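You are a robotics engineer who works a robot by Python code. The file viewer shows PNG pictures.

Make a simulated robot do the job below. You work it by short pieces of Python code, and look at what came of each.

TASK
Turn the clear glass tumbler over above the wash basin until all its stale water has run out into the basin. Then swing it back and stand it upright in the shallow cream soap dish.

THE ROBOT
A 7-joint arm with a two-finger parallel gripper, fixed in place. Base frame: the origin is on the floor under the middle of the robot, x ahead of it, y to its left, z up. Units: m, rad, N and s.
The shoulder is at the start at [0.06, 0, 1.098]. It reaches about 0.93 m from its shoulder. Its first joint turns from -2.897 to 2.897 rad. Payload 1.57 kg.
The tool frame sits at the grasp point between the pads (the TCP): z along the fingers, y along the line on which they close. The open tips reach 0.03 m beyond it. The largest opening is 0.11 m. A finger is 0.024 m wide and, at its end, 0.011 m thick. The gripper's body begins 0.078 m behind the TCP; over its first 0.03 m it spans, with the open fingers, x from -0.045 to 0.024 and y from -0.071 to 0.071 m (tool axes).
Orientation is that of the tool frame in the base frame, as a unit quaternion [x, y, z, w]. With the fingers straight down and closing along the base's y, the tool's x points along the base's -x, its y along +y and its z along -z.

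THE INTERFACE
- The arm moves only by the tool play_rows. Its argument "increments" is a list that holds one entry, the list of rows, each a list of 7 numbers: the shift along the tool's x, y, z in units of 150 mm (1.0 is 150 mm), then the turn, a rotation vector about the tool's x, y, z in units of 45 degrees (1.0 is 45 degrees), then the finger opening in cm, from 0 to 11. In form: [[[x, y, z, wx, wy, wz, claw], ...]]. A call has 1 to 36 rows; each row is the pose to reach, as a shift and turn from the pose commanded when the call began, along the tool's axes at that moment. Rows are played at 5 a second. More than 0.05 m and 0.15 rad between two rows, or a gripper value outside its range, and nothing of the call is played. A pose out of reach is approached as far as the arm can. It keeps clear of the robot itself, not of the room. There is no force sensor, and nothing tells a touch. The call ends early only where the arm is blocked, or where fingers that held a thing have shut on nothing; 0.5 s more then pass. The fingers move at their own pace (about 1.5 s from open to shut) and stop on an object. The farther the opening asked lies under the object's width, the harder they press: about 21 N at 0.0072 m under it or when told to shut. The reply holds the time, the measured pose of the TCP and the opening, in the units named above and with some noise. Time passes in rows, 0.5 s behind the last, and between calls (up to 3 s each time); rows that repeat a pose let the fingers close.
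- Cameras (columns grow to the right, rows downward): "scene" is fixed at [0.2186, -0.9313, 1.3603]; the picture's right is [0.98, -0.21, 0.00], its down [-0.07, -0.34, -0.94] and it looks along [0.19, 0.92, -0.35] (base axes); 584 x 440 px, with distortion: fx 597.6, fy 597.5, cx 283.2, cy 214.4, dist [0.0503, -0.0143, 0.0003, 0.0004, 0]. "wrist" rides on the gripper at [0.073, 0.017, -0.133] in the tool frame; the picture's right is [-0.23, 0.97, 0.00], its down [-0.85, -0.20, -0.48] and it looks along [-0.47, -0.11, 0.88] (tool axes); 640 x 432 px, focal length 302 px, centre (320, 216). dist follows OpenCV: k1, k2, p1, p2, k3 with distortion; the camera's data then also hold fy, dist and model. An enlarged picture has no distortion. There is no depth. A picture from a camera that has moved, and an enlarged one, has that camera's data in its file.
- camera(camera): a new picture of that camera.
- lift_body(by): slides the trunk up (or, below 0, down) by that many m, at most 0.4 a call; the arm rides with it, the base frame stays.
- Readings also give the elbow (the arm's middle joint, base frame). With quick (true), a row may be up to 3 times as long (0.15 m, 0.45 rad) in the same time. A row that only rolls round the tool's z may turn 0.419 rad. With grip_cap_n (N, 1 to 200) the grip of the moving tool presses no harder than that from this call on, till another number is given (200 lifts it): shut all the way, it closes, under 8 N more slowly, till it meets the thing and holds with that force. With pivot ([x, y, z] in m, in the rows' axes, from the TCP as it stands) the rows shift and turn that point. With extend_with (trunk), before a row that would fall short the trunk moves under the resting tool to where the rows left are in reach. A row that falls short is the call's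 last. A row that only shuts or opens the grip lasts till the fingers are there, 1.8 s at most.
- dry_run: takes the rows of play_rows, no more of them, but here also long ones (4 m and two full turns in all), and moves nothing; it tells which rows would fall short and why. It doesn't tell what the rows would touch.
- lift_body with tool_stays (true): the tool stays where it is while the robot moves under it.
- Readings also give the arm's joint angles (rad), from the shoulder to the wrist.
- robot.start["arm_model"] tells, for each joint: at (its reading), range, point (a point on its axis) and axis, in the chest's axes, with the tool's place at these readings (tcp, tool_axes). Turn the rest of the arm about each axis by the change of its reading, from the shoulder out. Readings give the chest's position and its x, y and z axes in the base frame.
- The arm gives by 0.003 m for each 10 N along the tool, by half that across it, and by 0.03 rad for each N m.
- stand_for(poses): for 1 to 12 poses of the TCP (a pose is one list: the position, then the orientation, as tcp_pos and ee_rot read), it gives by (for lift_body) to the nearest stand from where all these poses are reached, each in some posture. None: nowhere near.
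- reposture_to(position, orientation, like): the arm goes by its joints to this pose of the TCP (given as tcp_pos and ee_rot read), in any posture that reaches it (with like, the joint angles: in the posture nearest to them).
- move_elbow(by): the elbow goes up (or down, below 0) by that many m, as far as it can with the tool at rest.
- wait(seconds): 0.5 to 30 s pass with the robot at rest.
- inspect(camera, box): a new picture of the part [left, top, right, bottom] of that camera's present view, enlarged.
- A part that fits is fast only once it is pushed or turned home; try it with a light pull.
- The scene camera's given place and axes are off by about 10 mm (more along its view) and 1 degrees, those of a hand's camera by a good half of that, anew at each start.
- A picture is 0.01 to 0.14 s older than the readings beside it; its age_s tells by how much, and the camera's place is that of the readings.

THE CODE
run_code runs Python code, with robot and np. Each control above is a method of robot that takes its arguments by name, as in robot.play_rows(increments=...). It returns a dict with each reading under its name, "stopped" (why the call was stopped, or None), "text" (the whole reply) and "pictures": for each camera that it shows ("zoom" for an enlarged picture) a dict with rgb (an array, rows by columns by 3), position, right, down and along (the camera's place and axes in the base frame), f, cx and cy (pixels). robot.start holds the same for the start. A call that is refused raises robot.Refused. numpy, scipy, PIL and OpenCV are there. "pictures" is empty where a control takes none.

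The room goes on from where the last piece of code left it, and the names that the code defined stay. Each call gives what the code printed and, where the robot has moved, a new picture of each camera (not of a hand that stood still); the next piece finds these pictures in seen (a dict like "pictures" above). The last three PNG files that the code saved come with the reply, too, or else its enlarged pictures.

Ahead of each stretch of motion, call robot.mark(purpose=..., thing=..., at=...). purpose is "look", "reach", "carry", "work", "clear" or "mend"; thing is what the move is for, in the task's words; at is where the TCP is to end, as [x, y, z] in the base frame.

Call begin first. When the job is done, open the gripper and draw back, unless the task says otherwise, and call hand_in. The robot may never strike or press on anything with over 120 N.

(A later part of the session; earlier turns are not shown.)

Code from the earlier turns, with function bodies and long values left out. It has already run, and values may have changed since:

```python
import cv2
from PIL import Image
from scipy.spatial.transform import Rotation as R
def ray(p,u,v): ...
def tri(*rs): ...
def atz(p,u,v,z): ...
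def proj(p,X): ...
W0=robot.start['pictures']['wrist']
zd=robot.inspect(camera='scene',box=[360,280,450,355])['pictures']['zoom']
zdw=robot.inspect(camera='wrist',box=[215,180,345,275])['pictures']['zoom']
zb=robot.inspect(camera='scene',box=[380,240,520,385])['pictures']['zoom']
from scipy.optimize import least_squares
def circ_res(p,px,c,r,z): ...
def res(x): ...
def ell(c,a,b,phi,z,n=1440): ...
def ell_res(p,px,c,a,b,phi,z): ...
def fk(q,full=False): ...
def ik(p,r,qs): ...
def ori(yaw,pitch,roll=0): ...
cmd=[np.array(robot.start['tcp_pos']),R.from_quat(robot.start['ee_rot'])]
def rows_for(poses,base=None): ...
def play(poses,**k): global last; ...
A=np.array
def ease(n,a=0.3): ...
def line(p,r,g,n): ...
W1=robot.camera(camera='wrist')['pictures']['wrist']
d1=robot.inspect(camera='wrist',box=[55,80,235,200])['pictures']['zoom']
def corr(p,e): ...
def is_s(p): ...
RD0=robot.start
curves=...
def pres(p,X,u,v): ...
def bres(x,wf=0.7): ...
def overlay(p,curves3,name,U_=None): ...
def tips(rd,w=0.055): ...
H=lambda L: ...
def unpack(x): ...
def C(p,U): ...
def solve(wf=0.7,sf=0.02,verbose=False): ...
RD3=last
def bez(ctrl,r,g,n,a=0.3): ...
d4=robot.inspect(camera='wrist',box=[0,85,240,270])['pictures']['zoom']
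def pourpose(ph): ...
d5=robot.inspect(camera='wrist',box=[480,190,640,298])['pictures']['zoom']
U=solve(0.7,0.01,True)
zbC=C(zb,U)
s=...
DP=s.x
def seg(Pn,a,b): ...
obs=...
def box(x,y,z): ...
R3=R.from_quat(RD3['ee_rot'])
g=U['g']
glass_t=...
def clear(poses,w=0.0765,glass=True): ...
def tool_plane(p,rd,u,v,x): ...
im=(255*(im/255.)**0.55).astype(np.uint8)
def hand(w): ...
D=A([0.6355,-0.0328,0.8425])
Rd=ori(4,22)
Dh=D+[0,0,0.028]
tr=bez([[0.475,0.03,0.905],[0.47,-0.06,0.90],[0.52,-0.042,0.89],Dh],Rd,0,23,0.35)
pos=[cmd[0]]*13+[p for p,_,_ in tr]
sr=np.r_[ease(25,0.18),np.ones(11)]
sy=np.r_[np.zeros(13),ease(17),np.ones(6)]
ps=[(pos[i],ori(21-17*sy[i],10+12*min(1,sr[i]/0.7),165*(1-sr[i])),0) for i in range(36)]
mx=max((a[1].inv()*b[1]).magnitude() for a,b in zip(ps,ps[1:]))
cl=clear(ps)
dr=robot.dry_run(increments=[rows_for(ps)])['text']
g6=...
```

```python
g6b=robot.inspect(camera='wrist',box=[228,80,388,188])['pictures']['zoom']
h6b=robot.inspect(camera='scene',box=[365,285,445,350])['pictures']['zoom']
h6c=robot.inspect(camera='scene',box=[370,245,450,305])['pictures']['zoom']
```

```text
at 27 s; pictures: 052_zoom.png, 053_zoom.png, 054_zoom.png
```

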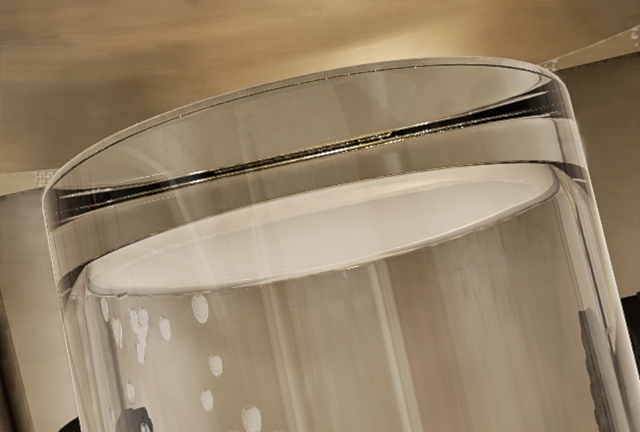

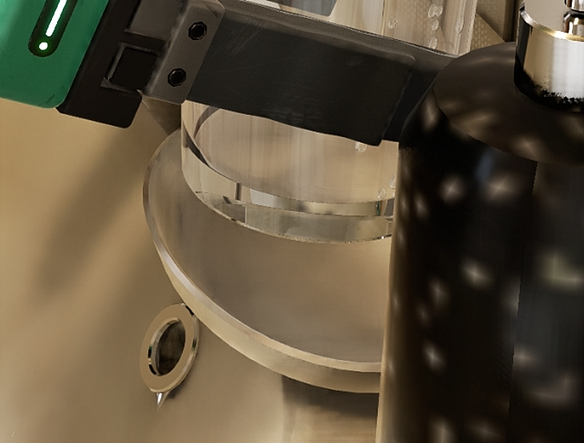

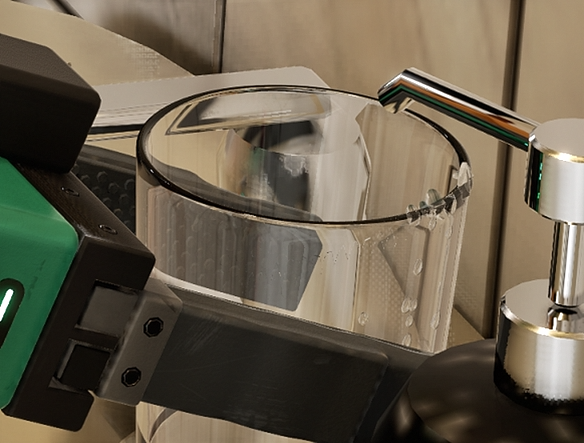

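```python
curves['dish'].append((g6,[(38,195),(60,213),(110,221),(180,218),(440,160),(490,137),(518,108)]))
U=solve(0.7,0.01)
rim6=[(135,147),(180,99),(260,85),(340,90),(440,128),(472,175),(410,219),(330,226),(240,215),(170,187)]
bot6s=[(182,168),(205,205),(260,233),(330,242),(385,238)]
bot6w=[(43,192),(80,152),(160,113),(280,77),(400,59),(490,56),(550,70)]
s=least_squares(lambda x:ell_res(C(h6b,U),bot6s,x[:2],x[3],x[3],0,x[2])+ell_res(C(g6b,U),bot6w,x[:2],x[3],x[3],0,x[2]),[0.635,-0.033,0.823,0.035]);print('bottom',s.x,np.round(s.fun,1));B6=s.x
s=least_squares(lambda x:ell_res(C(h6c,U),rim6,x[:2],x[2],x[2],0,B6[2]+0.0897),[0.635,-0.033,0.04]);print('rim',s.x,np.round(s.fun,1))
d=U['d']
db=[(g6,[(55,146),(80,120),(140,92),(220,66),(300,50),(380,45),(440,48),(480,60)]),(d4,[(2,193),(80,182),(160,176),(230,176),(280,184)]),(d1,[(130,177),(180,163),(250,158),(330,164),(400,179)]),(d5,[(330,311),(420,347),(520,379),(630,406)])]
s=least_squares(lambda x:sum([ell_res(C(p,U),px,d[:2],x[0],x[1],d[4],x[2]) for p,px in db],[]),[0.04,0.06,0.794]);print('dish foot',s.x,np.round(s.fun,1))
overlay(g6,[ell(d[:2],*d[2:],60),ell(B6[:2],B6[3],B6[3],0,B6[2],40),ell(B6[:2],B6[3],B6[3],0,0.7965,40)],'a.png')
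overlay(zdw,[ell(d[:2],*d[2:],60),ell(B6[:2],B6[3],B6[3],0,0.7965,40)],'b.png')
overlay(h6b,[ell(d[:2],*d[2:],60),ell(B6[:2],B6[3],B6[3],0,B6[2],40),ell(B6[:2],B6[3],B6[3],0,0.7965,40)],'c.png')
```

```text
es [ 0.0115 -0.0014 -0.0044  0.0057 -0.0137  0.0131]
ew [ 0.      0.0097 -0.0121  0.0106 -0.0066 -0.005 ]
L 0.029384493472691214
g [0.635  0.2391 0.0401 0.8826 0.035  0.7925]
d [ 0.6349 -0.0353  0.0445  0.0698 -0.1242  0.8066]
pts {'drain': array([0.443 , 0.0598, 0.6597]), 'over': array([ 0.6095, -0.0001,  0.7526]), 'spout': array([0.5605, 0.0608, 0.8473]), 'lever': array([0.6064, 0.0603, 0.8845]), 'nozzle': array([ 0.6269, -0.0978,  0.9562])}
fs [ 0.0002 -0.0018]
sd g [0.0008 0.0006 0.0004 0.0005 0.0005 0.0006] sd d [0.0008 0.0007 0.0003 0.0004 0.0106 0.0006] cost 35.15807814487386
bottom [ 0.6343 -0.0319  0.8209  0.0341] [ 0.2 -0.6 -0.2 -0.5 -0.   0.3  0.2  0.3  0.4  0.  -0.  -0. ]
rim [ 0.6369 -0.0297  0.0401] [-0.1  0.4  0.3  0.2 -0.8  0.1  0.6  0.1 -0.1 -0.5]
dish foot [0.0354 0.0623 0.7927] [ 0.9 -0.9 -1.4 -0.9 -0.8 -1.6 -1.6 -0.3  2.   2.4  1.3 -0.7 -0.2  1.
  1.6  1.5  1.1  0.5 -0.9 -0.8 -0.7 -0.2]
at 27 s; pictures: a.png, b.png, c.png
```

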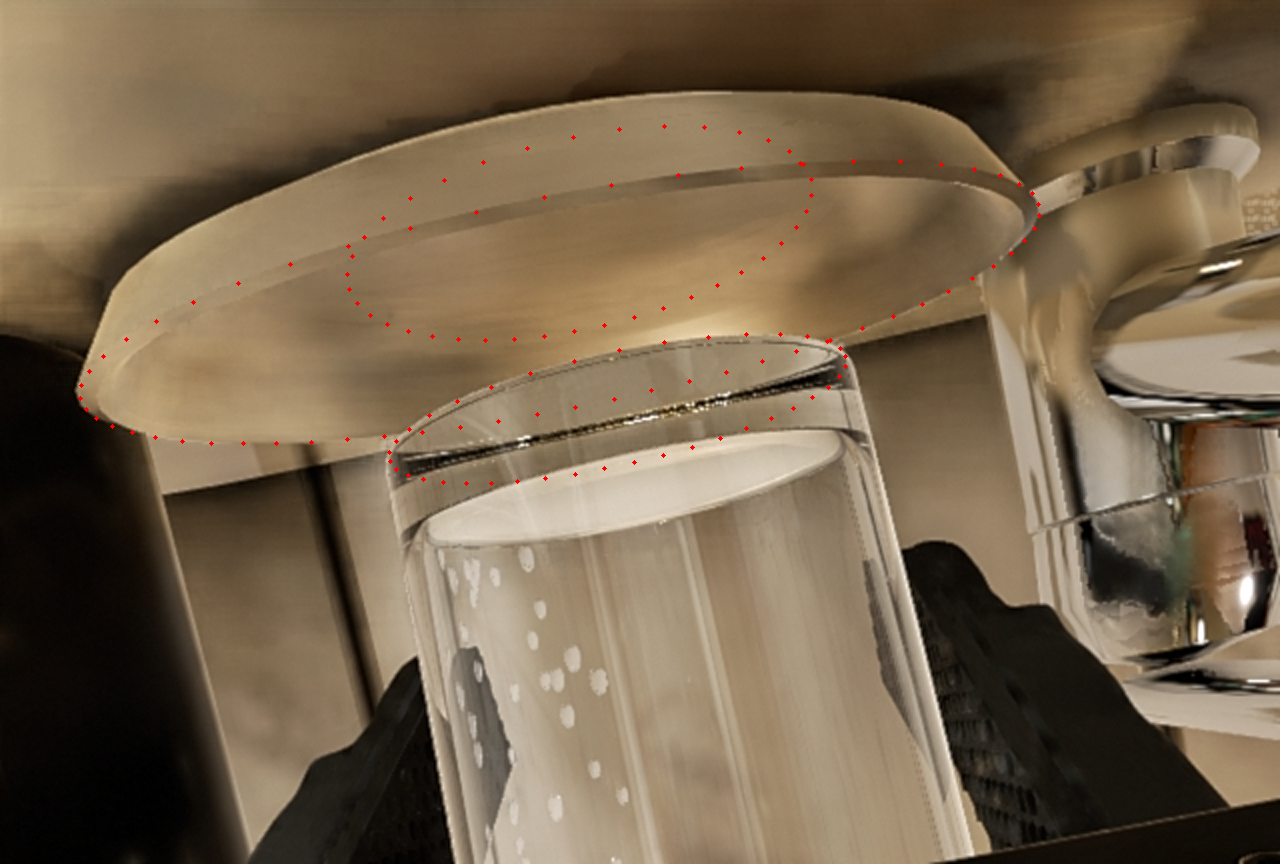

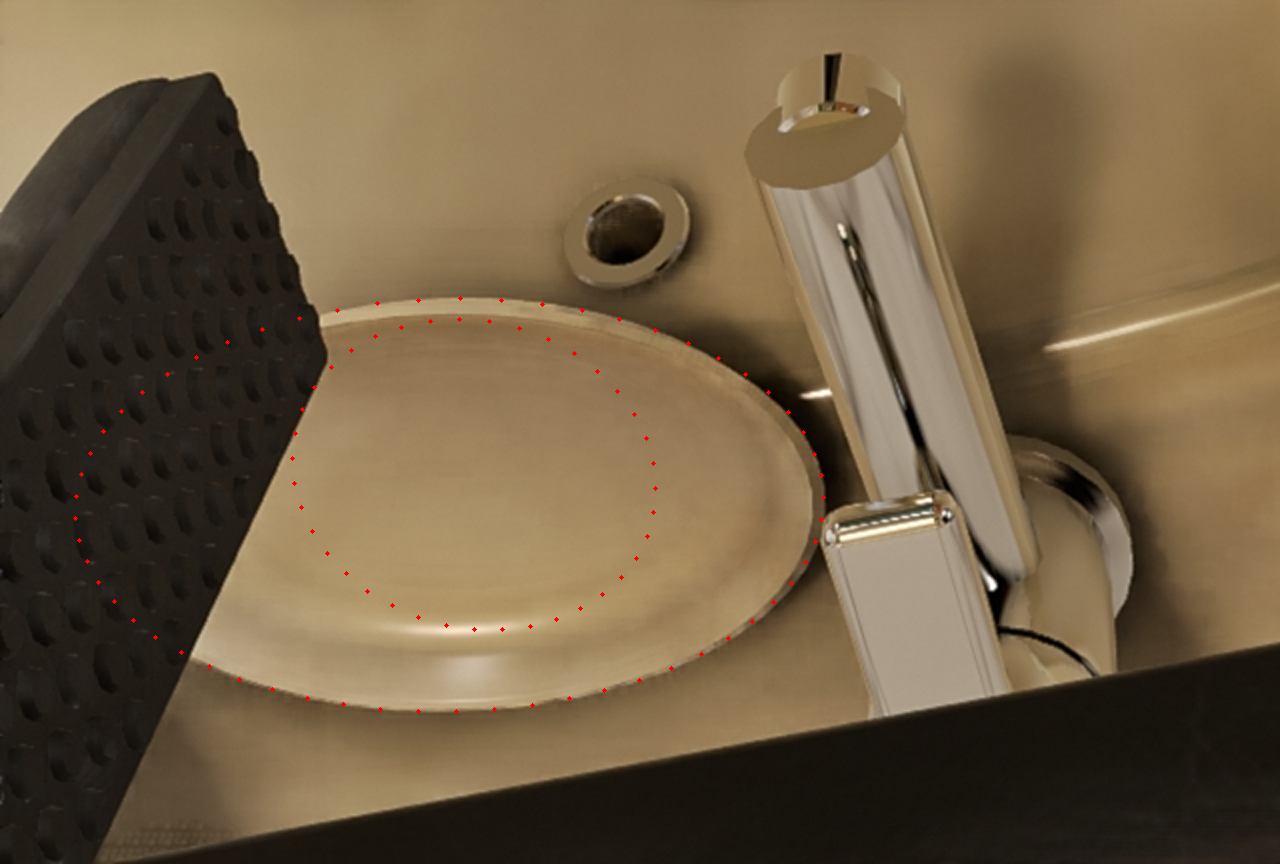

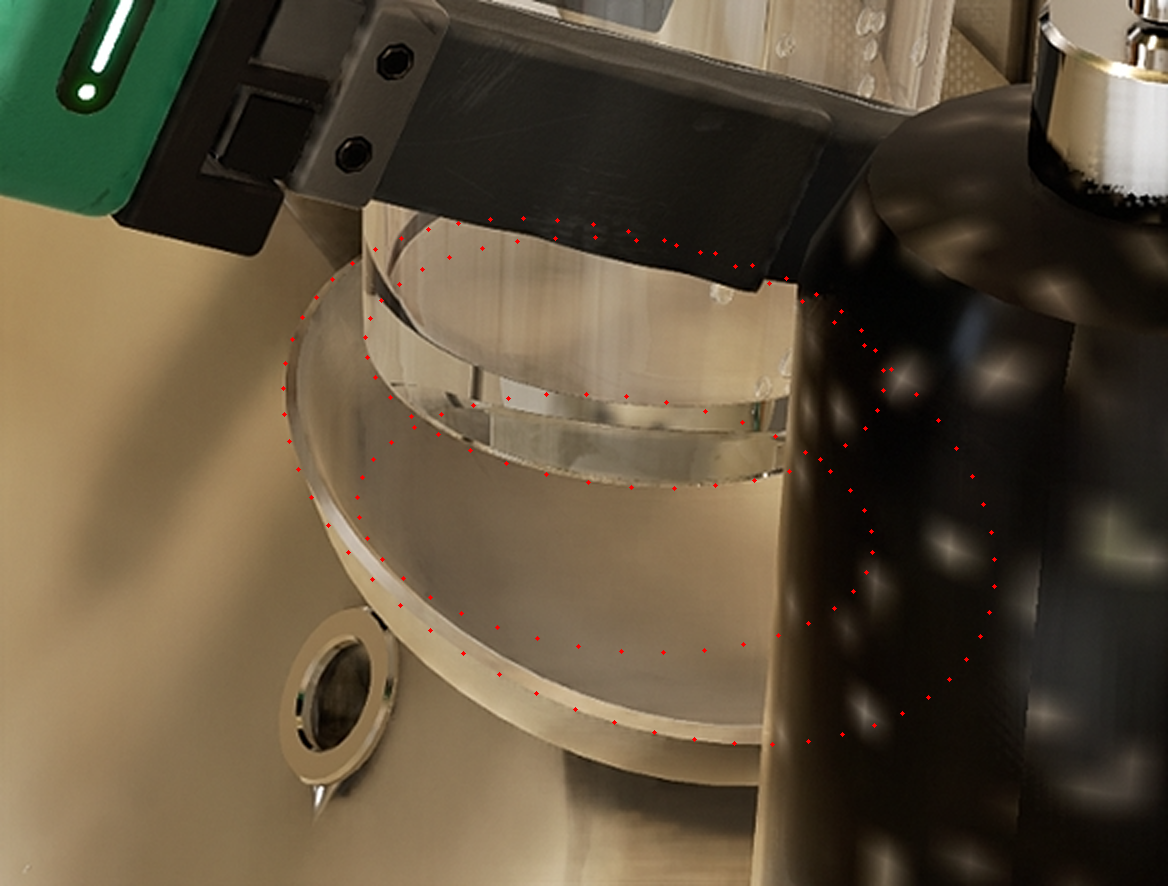

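```python
D=cmd[0]+A([0.0004,-0.0008,-0.0255])
robot.mark(purpose='carry',thing='clear glass tumbler',at=D.tolist())
s_=A([0.1,0.3,0.52,0.72,0.86,0.95,1.0]);p0=cmd[0].copy()
play([(p0+(D-p0)*s,Rd,0) for s in s_]);RD7=last
g7=robot.inspect(camera='wrist',box=[130,0,490,243])['pictures']['zoom']
g7b=robot.inspect(camera='wrist',box=[228,80,388,188])['pictures']['zoom']
h7b=robot.inspect(camera='scene',box=[365,285,445,350])['pictures']['zoom']
```

```text
clock: 29.0
tcp_pos: [0.6355, -0.0337, 0.8455]
ee_rot: [-0.026, 0.827, 0.021, 0.561]
grip_width: 0.0761
joint angles: [0.211, -0.002, 1.356, 1.337, -0.342, -0.696, -0.326]
elbow: [0.2175, -0.0345, 1.2476]
joints allow a turn about the tool's z of: [3.316, -2.618]
trunk travel left (down, up): [-0.505, 0.085]
chest position: [-0.0008, -0.0005, 1.0939]
chest axes: [[1.0, 0.0, 0.0002], [0.0, 1.0, 0.0], [-0.0002, 0.0, 1.0]]
err [-0.0004 -0.0001  0.0005] [ 0.3394 -0.2906 -0.1831]
at 29 s; pictures: scene, wrist, 056_zoom.png, 057_zoom.png, 058_zoom.png
```

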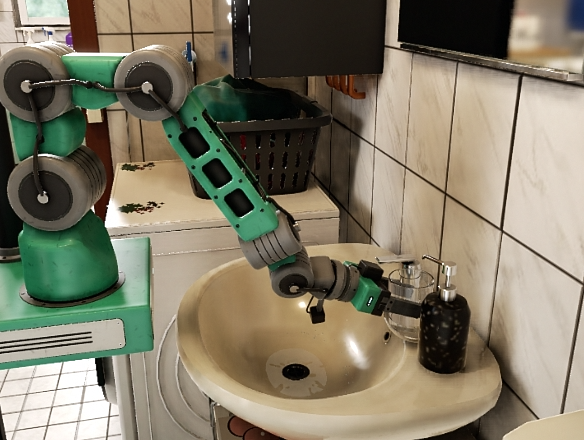

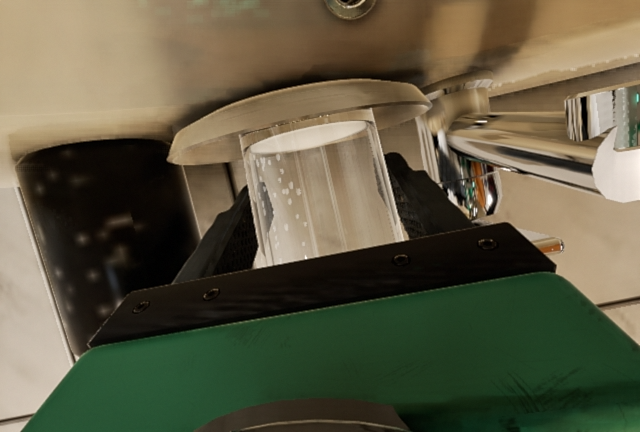

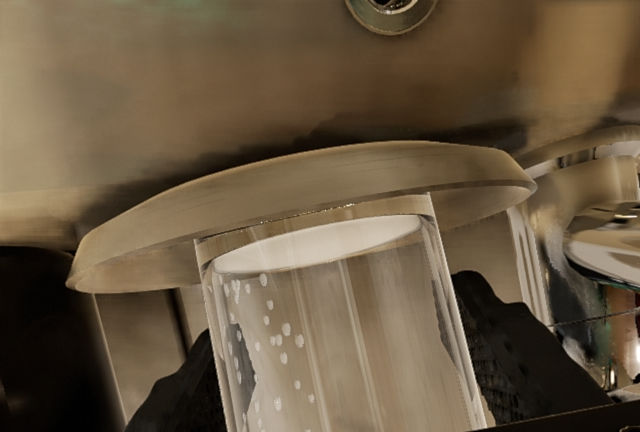

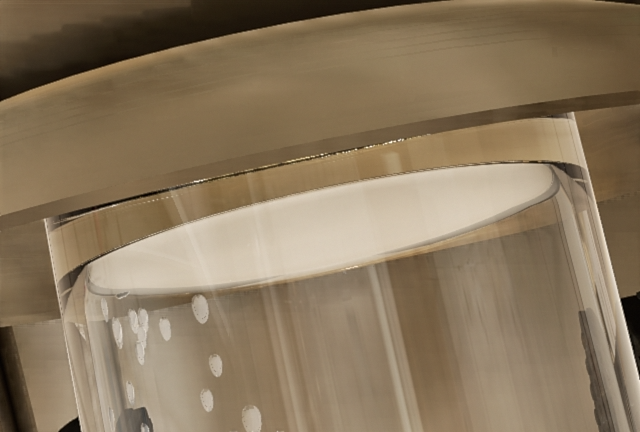

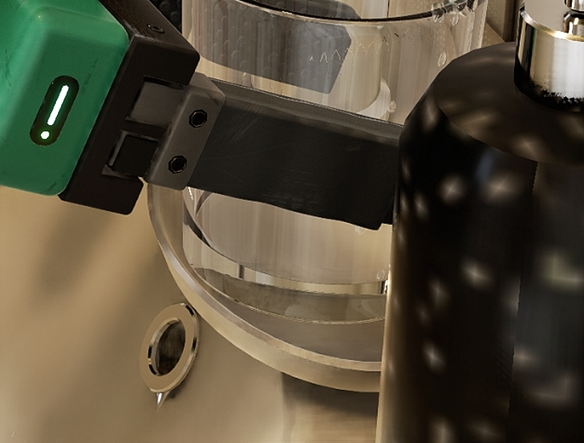

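```python
robot.mark(purpose='clear',thing='clear glass tumbler',at=D.tolist())
play([(D,Rd,9.0)]);RD8=last
g8=robot.inspect(camera='wrist',box=[130,40,490,283])['pictures']['zoom']
h8=robot.inspect(camera='scene',box=[335,240,475,360])['pictures']['zoom']
h8b=robot.inspect(camera='scene',box=[365,285,445,350])['pictures']['zoom']
```

```text
clock: 29.8
tcp_pos: [0.6358, -0.0342, 0.8426]
ee_rot: [-0.026, 0.827, 0.021, 0.561]
grip_width: 0.0904
joint angles: [0.213, 0.002, 1.36, 1.335, -0.346, -0.702, -0.33]
elbow: [0.218, -0.0348, 1.2473]
joints allow a turn about the tool's z of: [3.316, -2.618]
trunk travel left (down, up): [-0.505, 0.085]
chest position: [-0.0006, -0.0005, 1.0938]
chest axes: [[1.0, 0.0, 0.0], [0.0, 1.0, 0.0], [0.0, 0.0, 1.0]]
err [-0.0001 -0.0006 -0.0024] [ 0.3394 -0.2906 -0.1831]
at 30 s; pictures: scene, wrist, 061_zoom.png, 062_zoom.png, 063_zoom.png
```

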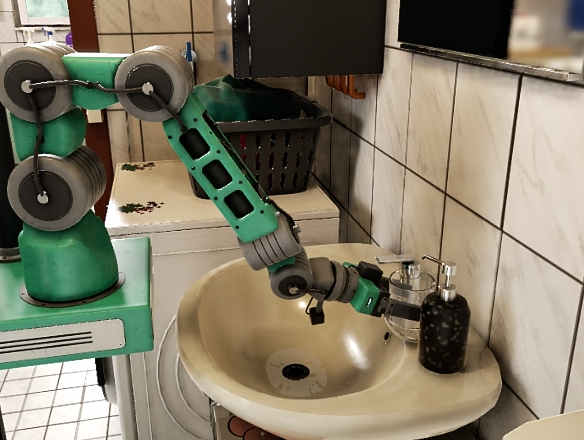

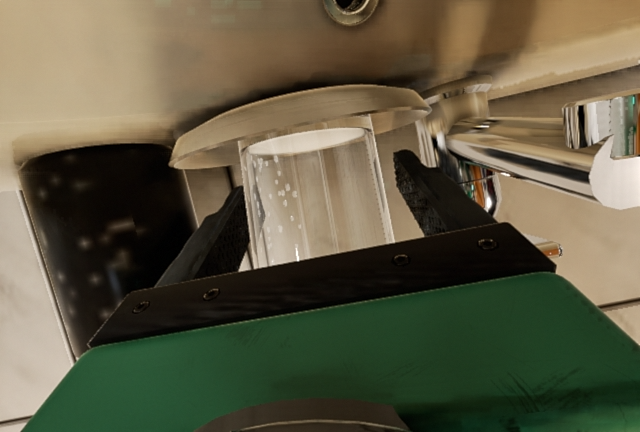

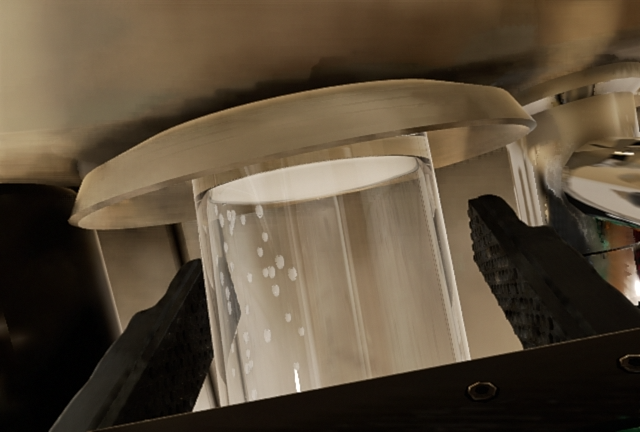

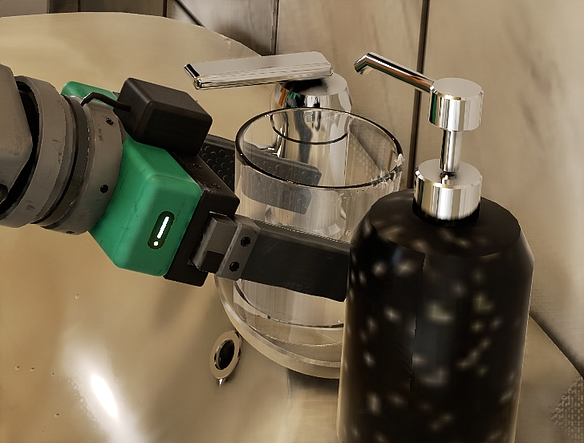

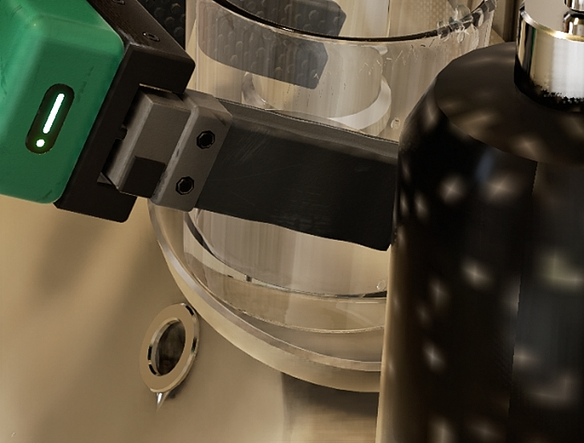

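```python
b=-A([np.cos(np.radians(4)),np.sin(np.radians(4)),0])
E=D+0.13*b+[0,-0.002,0.075]
ps=bez([D+0.06*b+[0,-0.002,0.004],D+0.11*b+[0,-0.002,0.015],E],Rd,9.0,10,0.35)
ps=[(p,r,11 if (p-D)@b>0.1 else 9.0) for p,r,_ in ps]
print(clear([x for x in ps if x[2]<10],0.09,False),clear([x for x in ps if x[2]>10],0.11,False))
robot.mark(purpose='clear',thing='clear glass tumbler',at=E.tolist())
play(ps);RD9=last
g9=robot.inspect(camera='wrist',box=[150,0,450,202])['pictures']['zoom']
h9=robot.inspect(camera='scene',box=[335,240,475,360])['pictures']['zoom']
h9b=robot.inspect(camera='scene',box=[170,220,510,440])['pictures']['zoom']
```

```text
{'spout': 0.0177, 'tap': 0.0142, 'lever': 0.0259, 'disp': 0.0096, 'nozzle': 0.0544} {'spout': 0.0366, 'tap': 0.1081, 'lever': 0.0611, 'disp': 0.0554, 'nozzle': 0.0855}
clock: 32.2
tcp_pos: [0.5043, -0.0432, 0.9193]
ee_rot: [-0.026, 0.828, 0.02, 0.56]
grip_width: 0.1101
joint angles: [0.461, -0.578, 1.283, 2.018, -0.613, -0.62, -0.597]
elbow: [0.1008, -0.0221, 1.3178]
joints allow a turn about the tool's z of: [4.014, -1.222]
trunk travel left (down, up): [-0.505, 0.085]
chest position: [-0.0006, -0.0005, 1.0938]
chest axes: [[1.0, 0.0, 0.0], [0.0, 1.0, 0.0], [0.0, 0.0, 1.0]]
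err [-0.0019  0.0015 -0.0007] [ 0.2388 -0.1349 -0.2482]
at 32 s; pictures: scene, wrist, 066_zoom.png, 067_zoom.png, 068_zoom.png
```

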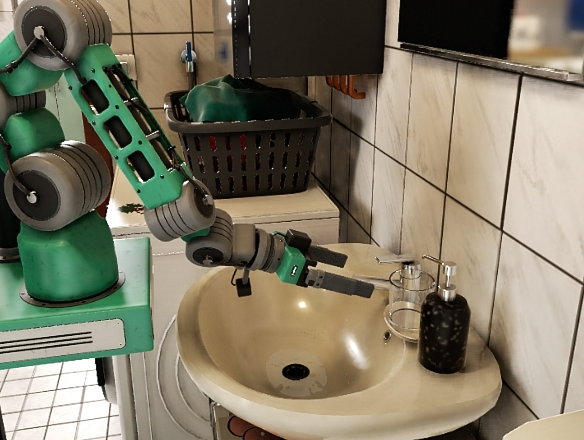

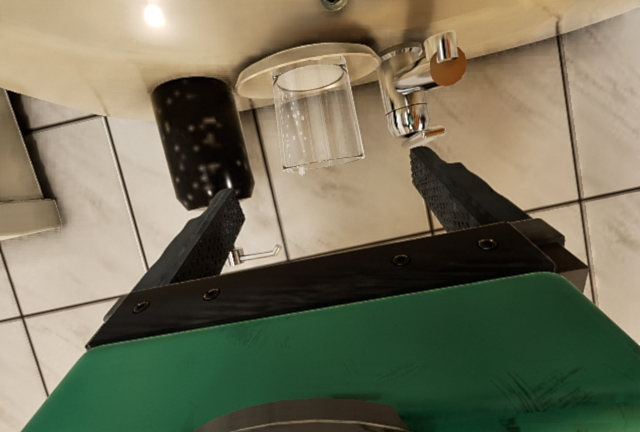

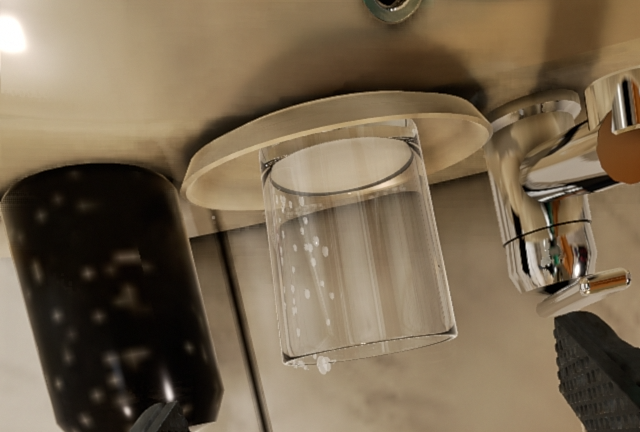

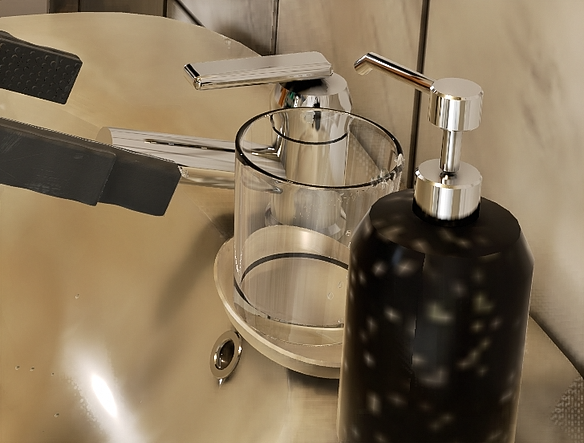

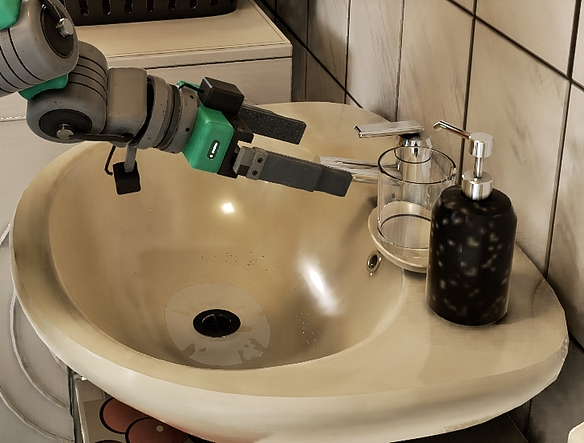

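```python
c=[0.6362,-0.0355]
gc=[ell(c,0.04,0.04,0,0.8875,40),ell(c,0.035,0.035,0,0.7975,40),ell(U['d'][:2],*U['d'][2:],50)]
overlay(g9,gc,'a.png');overlay(h9,gc,'b.png')
```

```text
at 32 s; pictures: a.png, b.png
```

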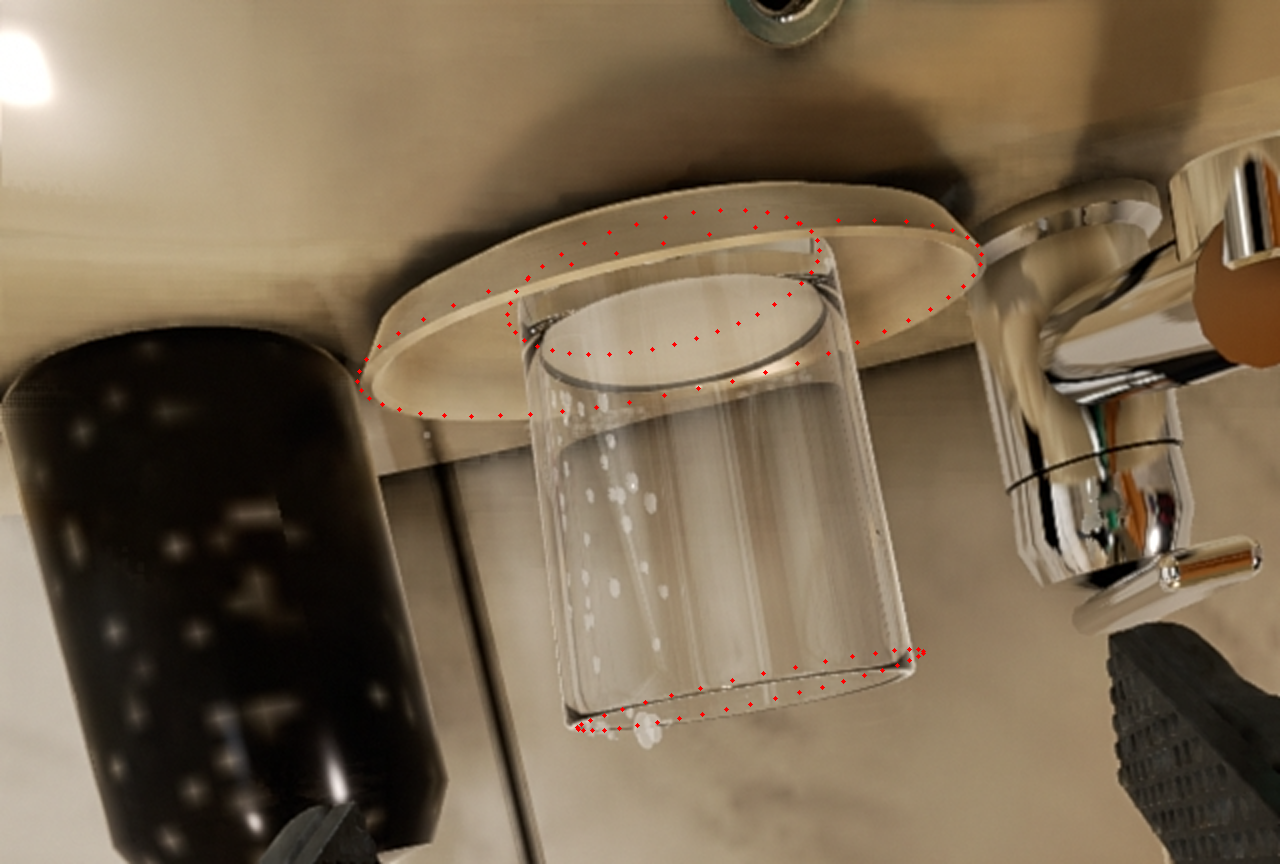

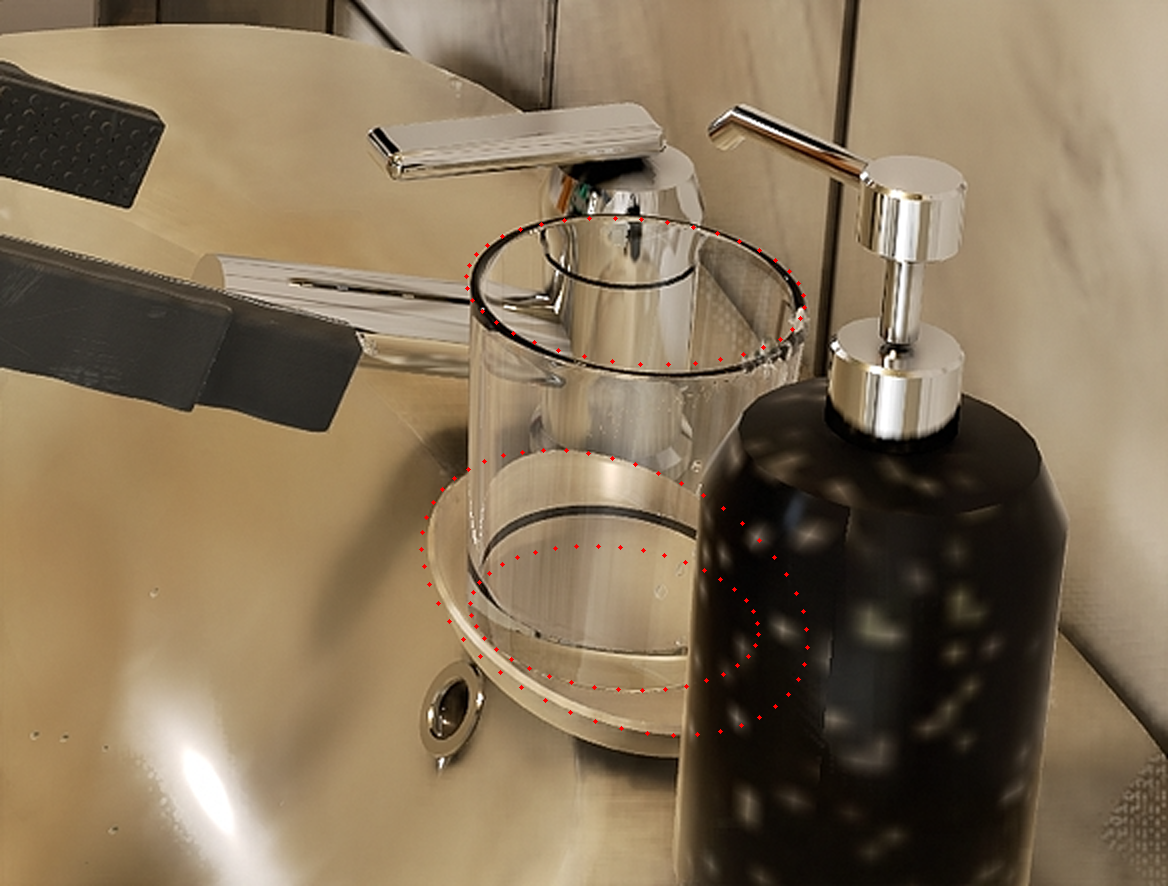

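Request:
hand_in()

```text
Handed in.
```

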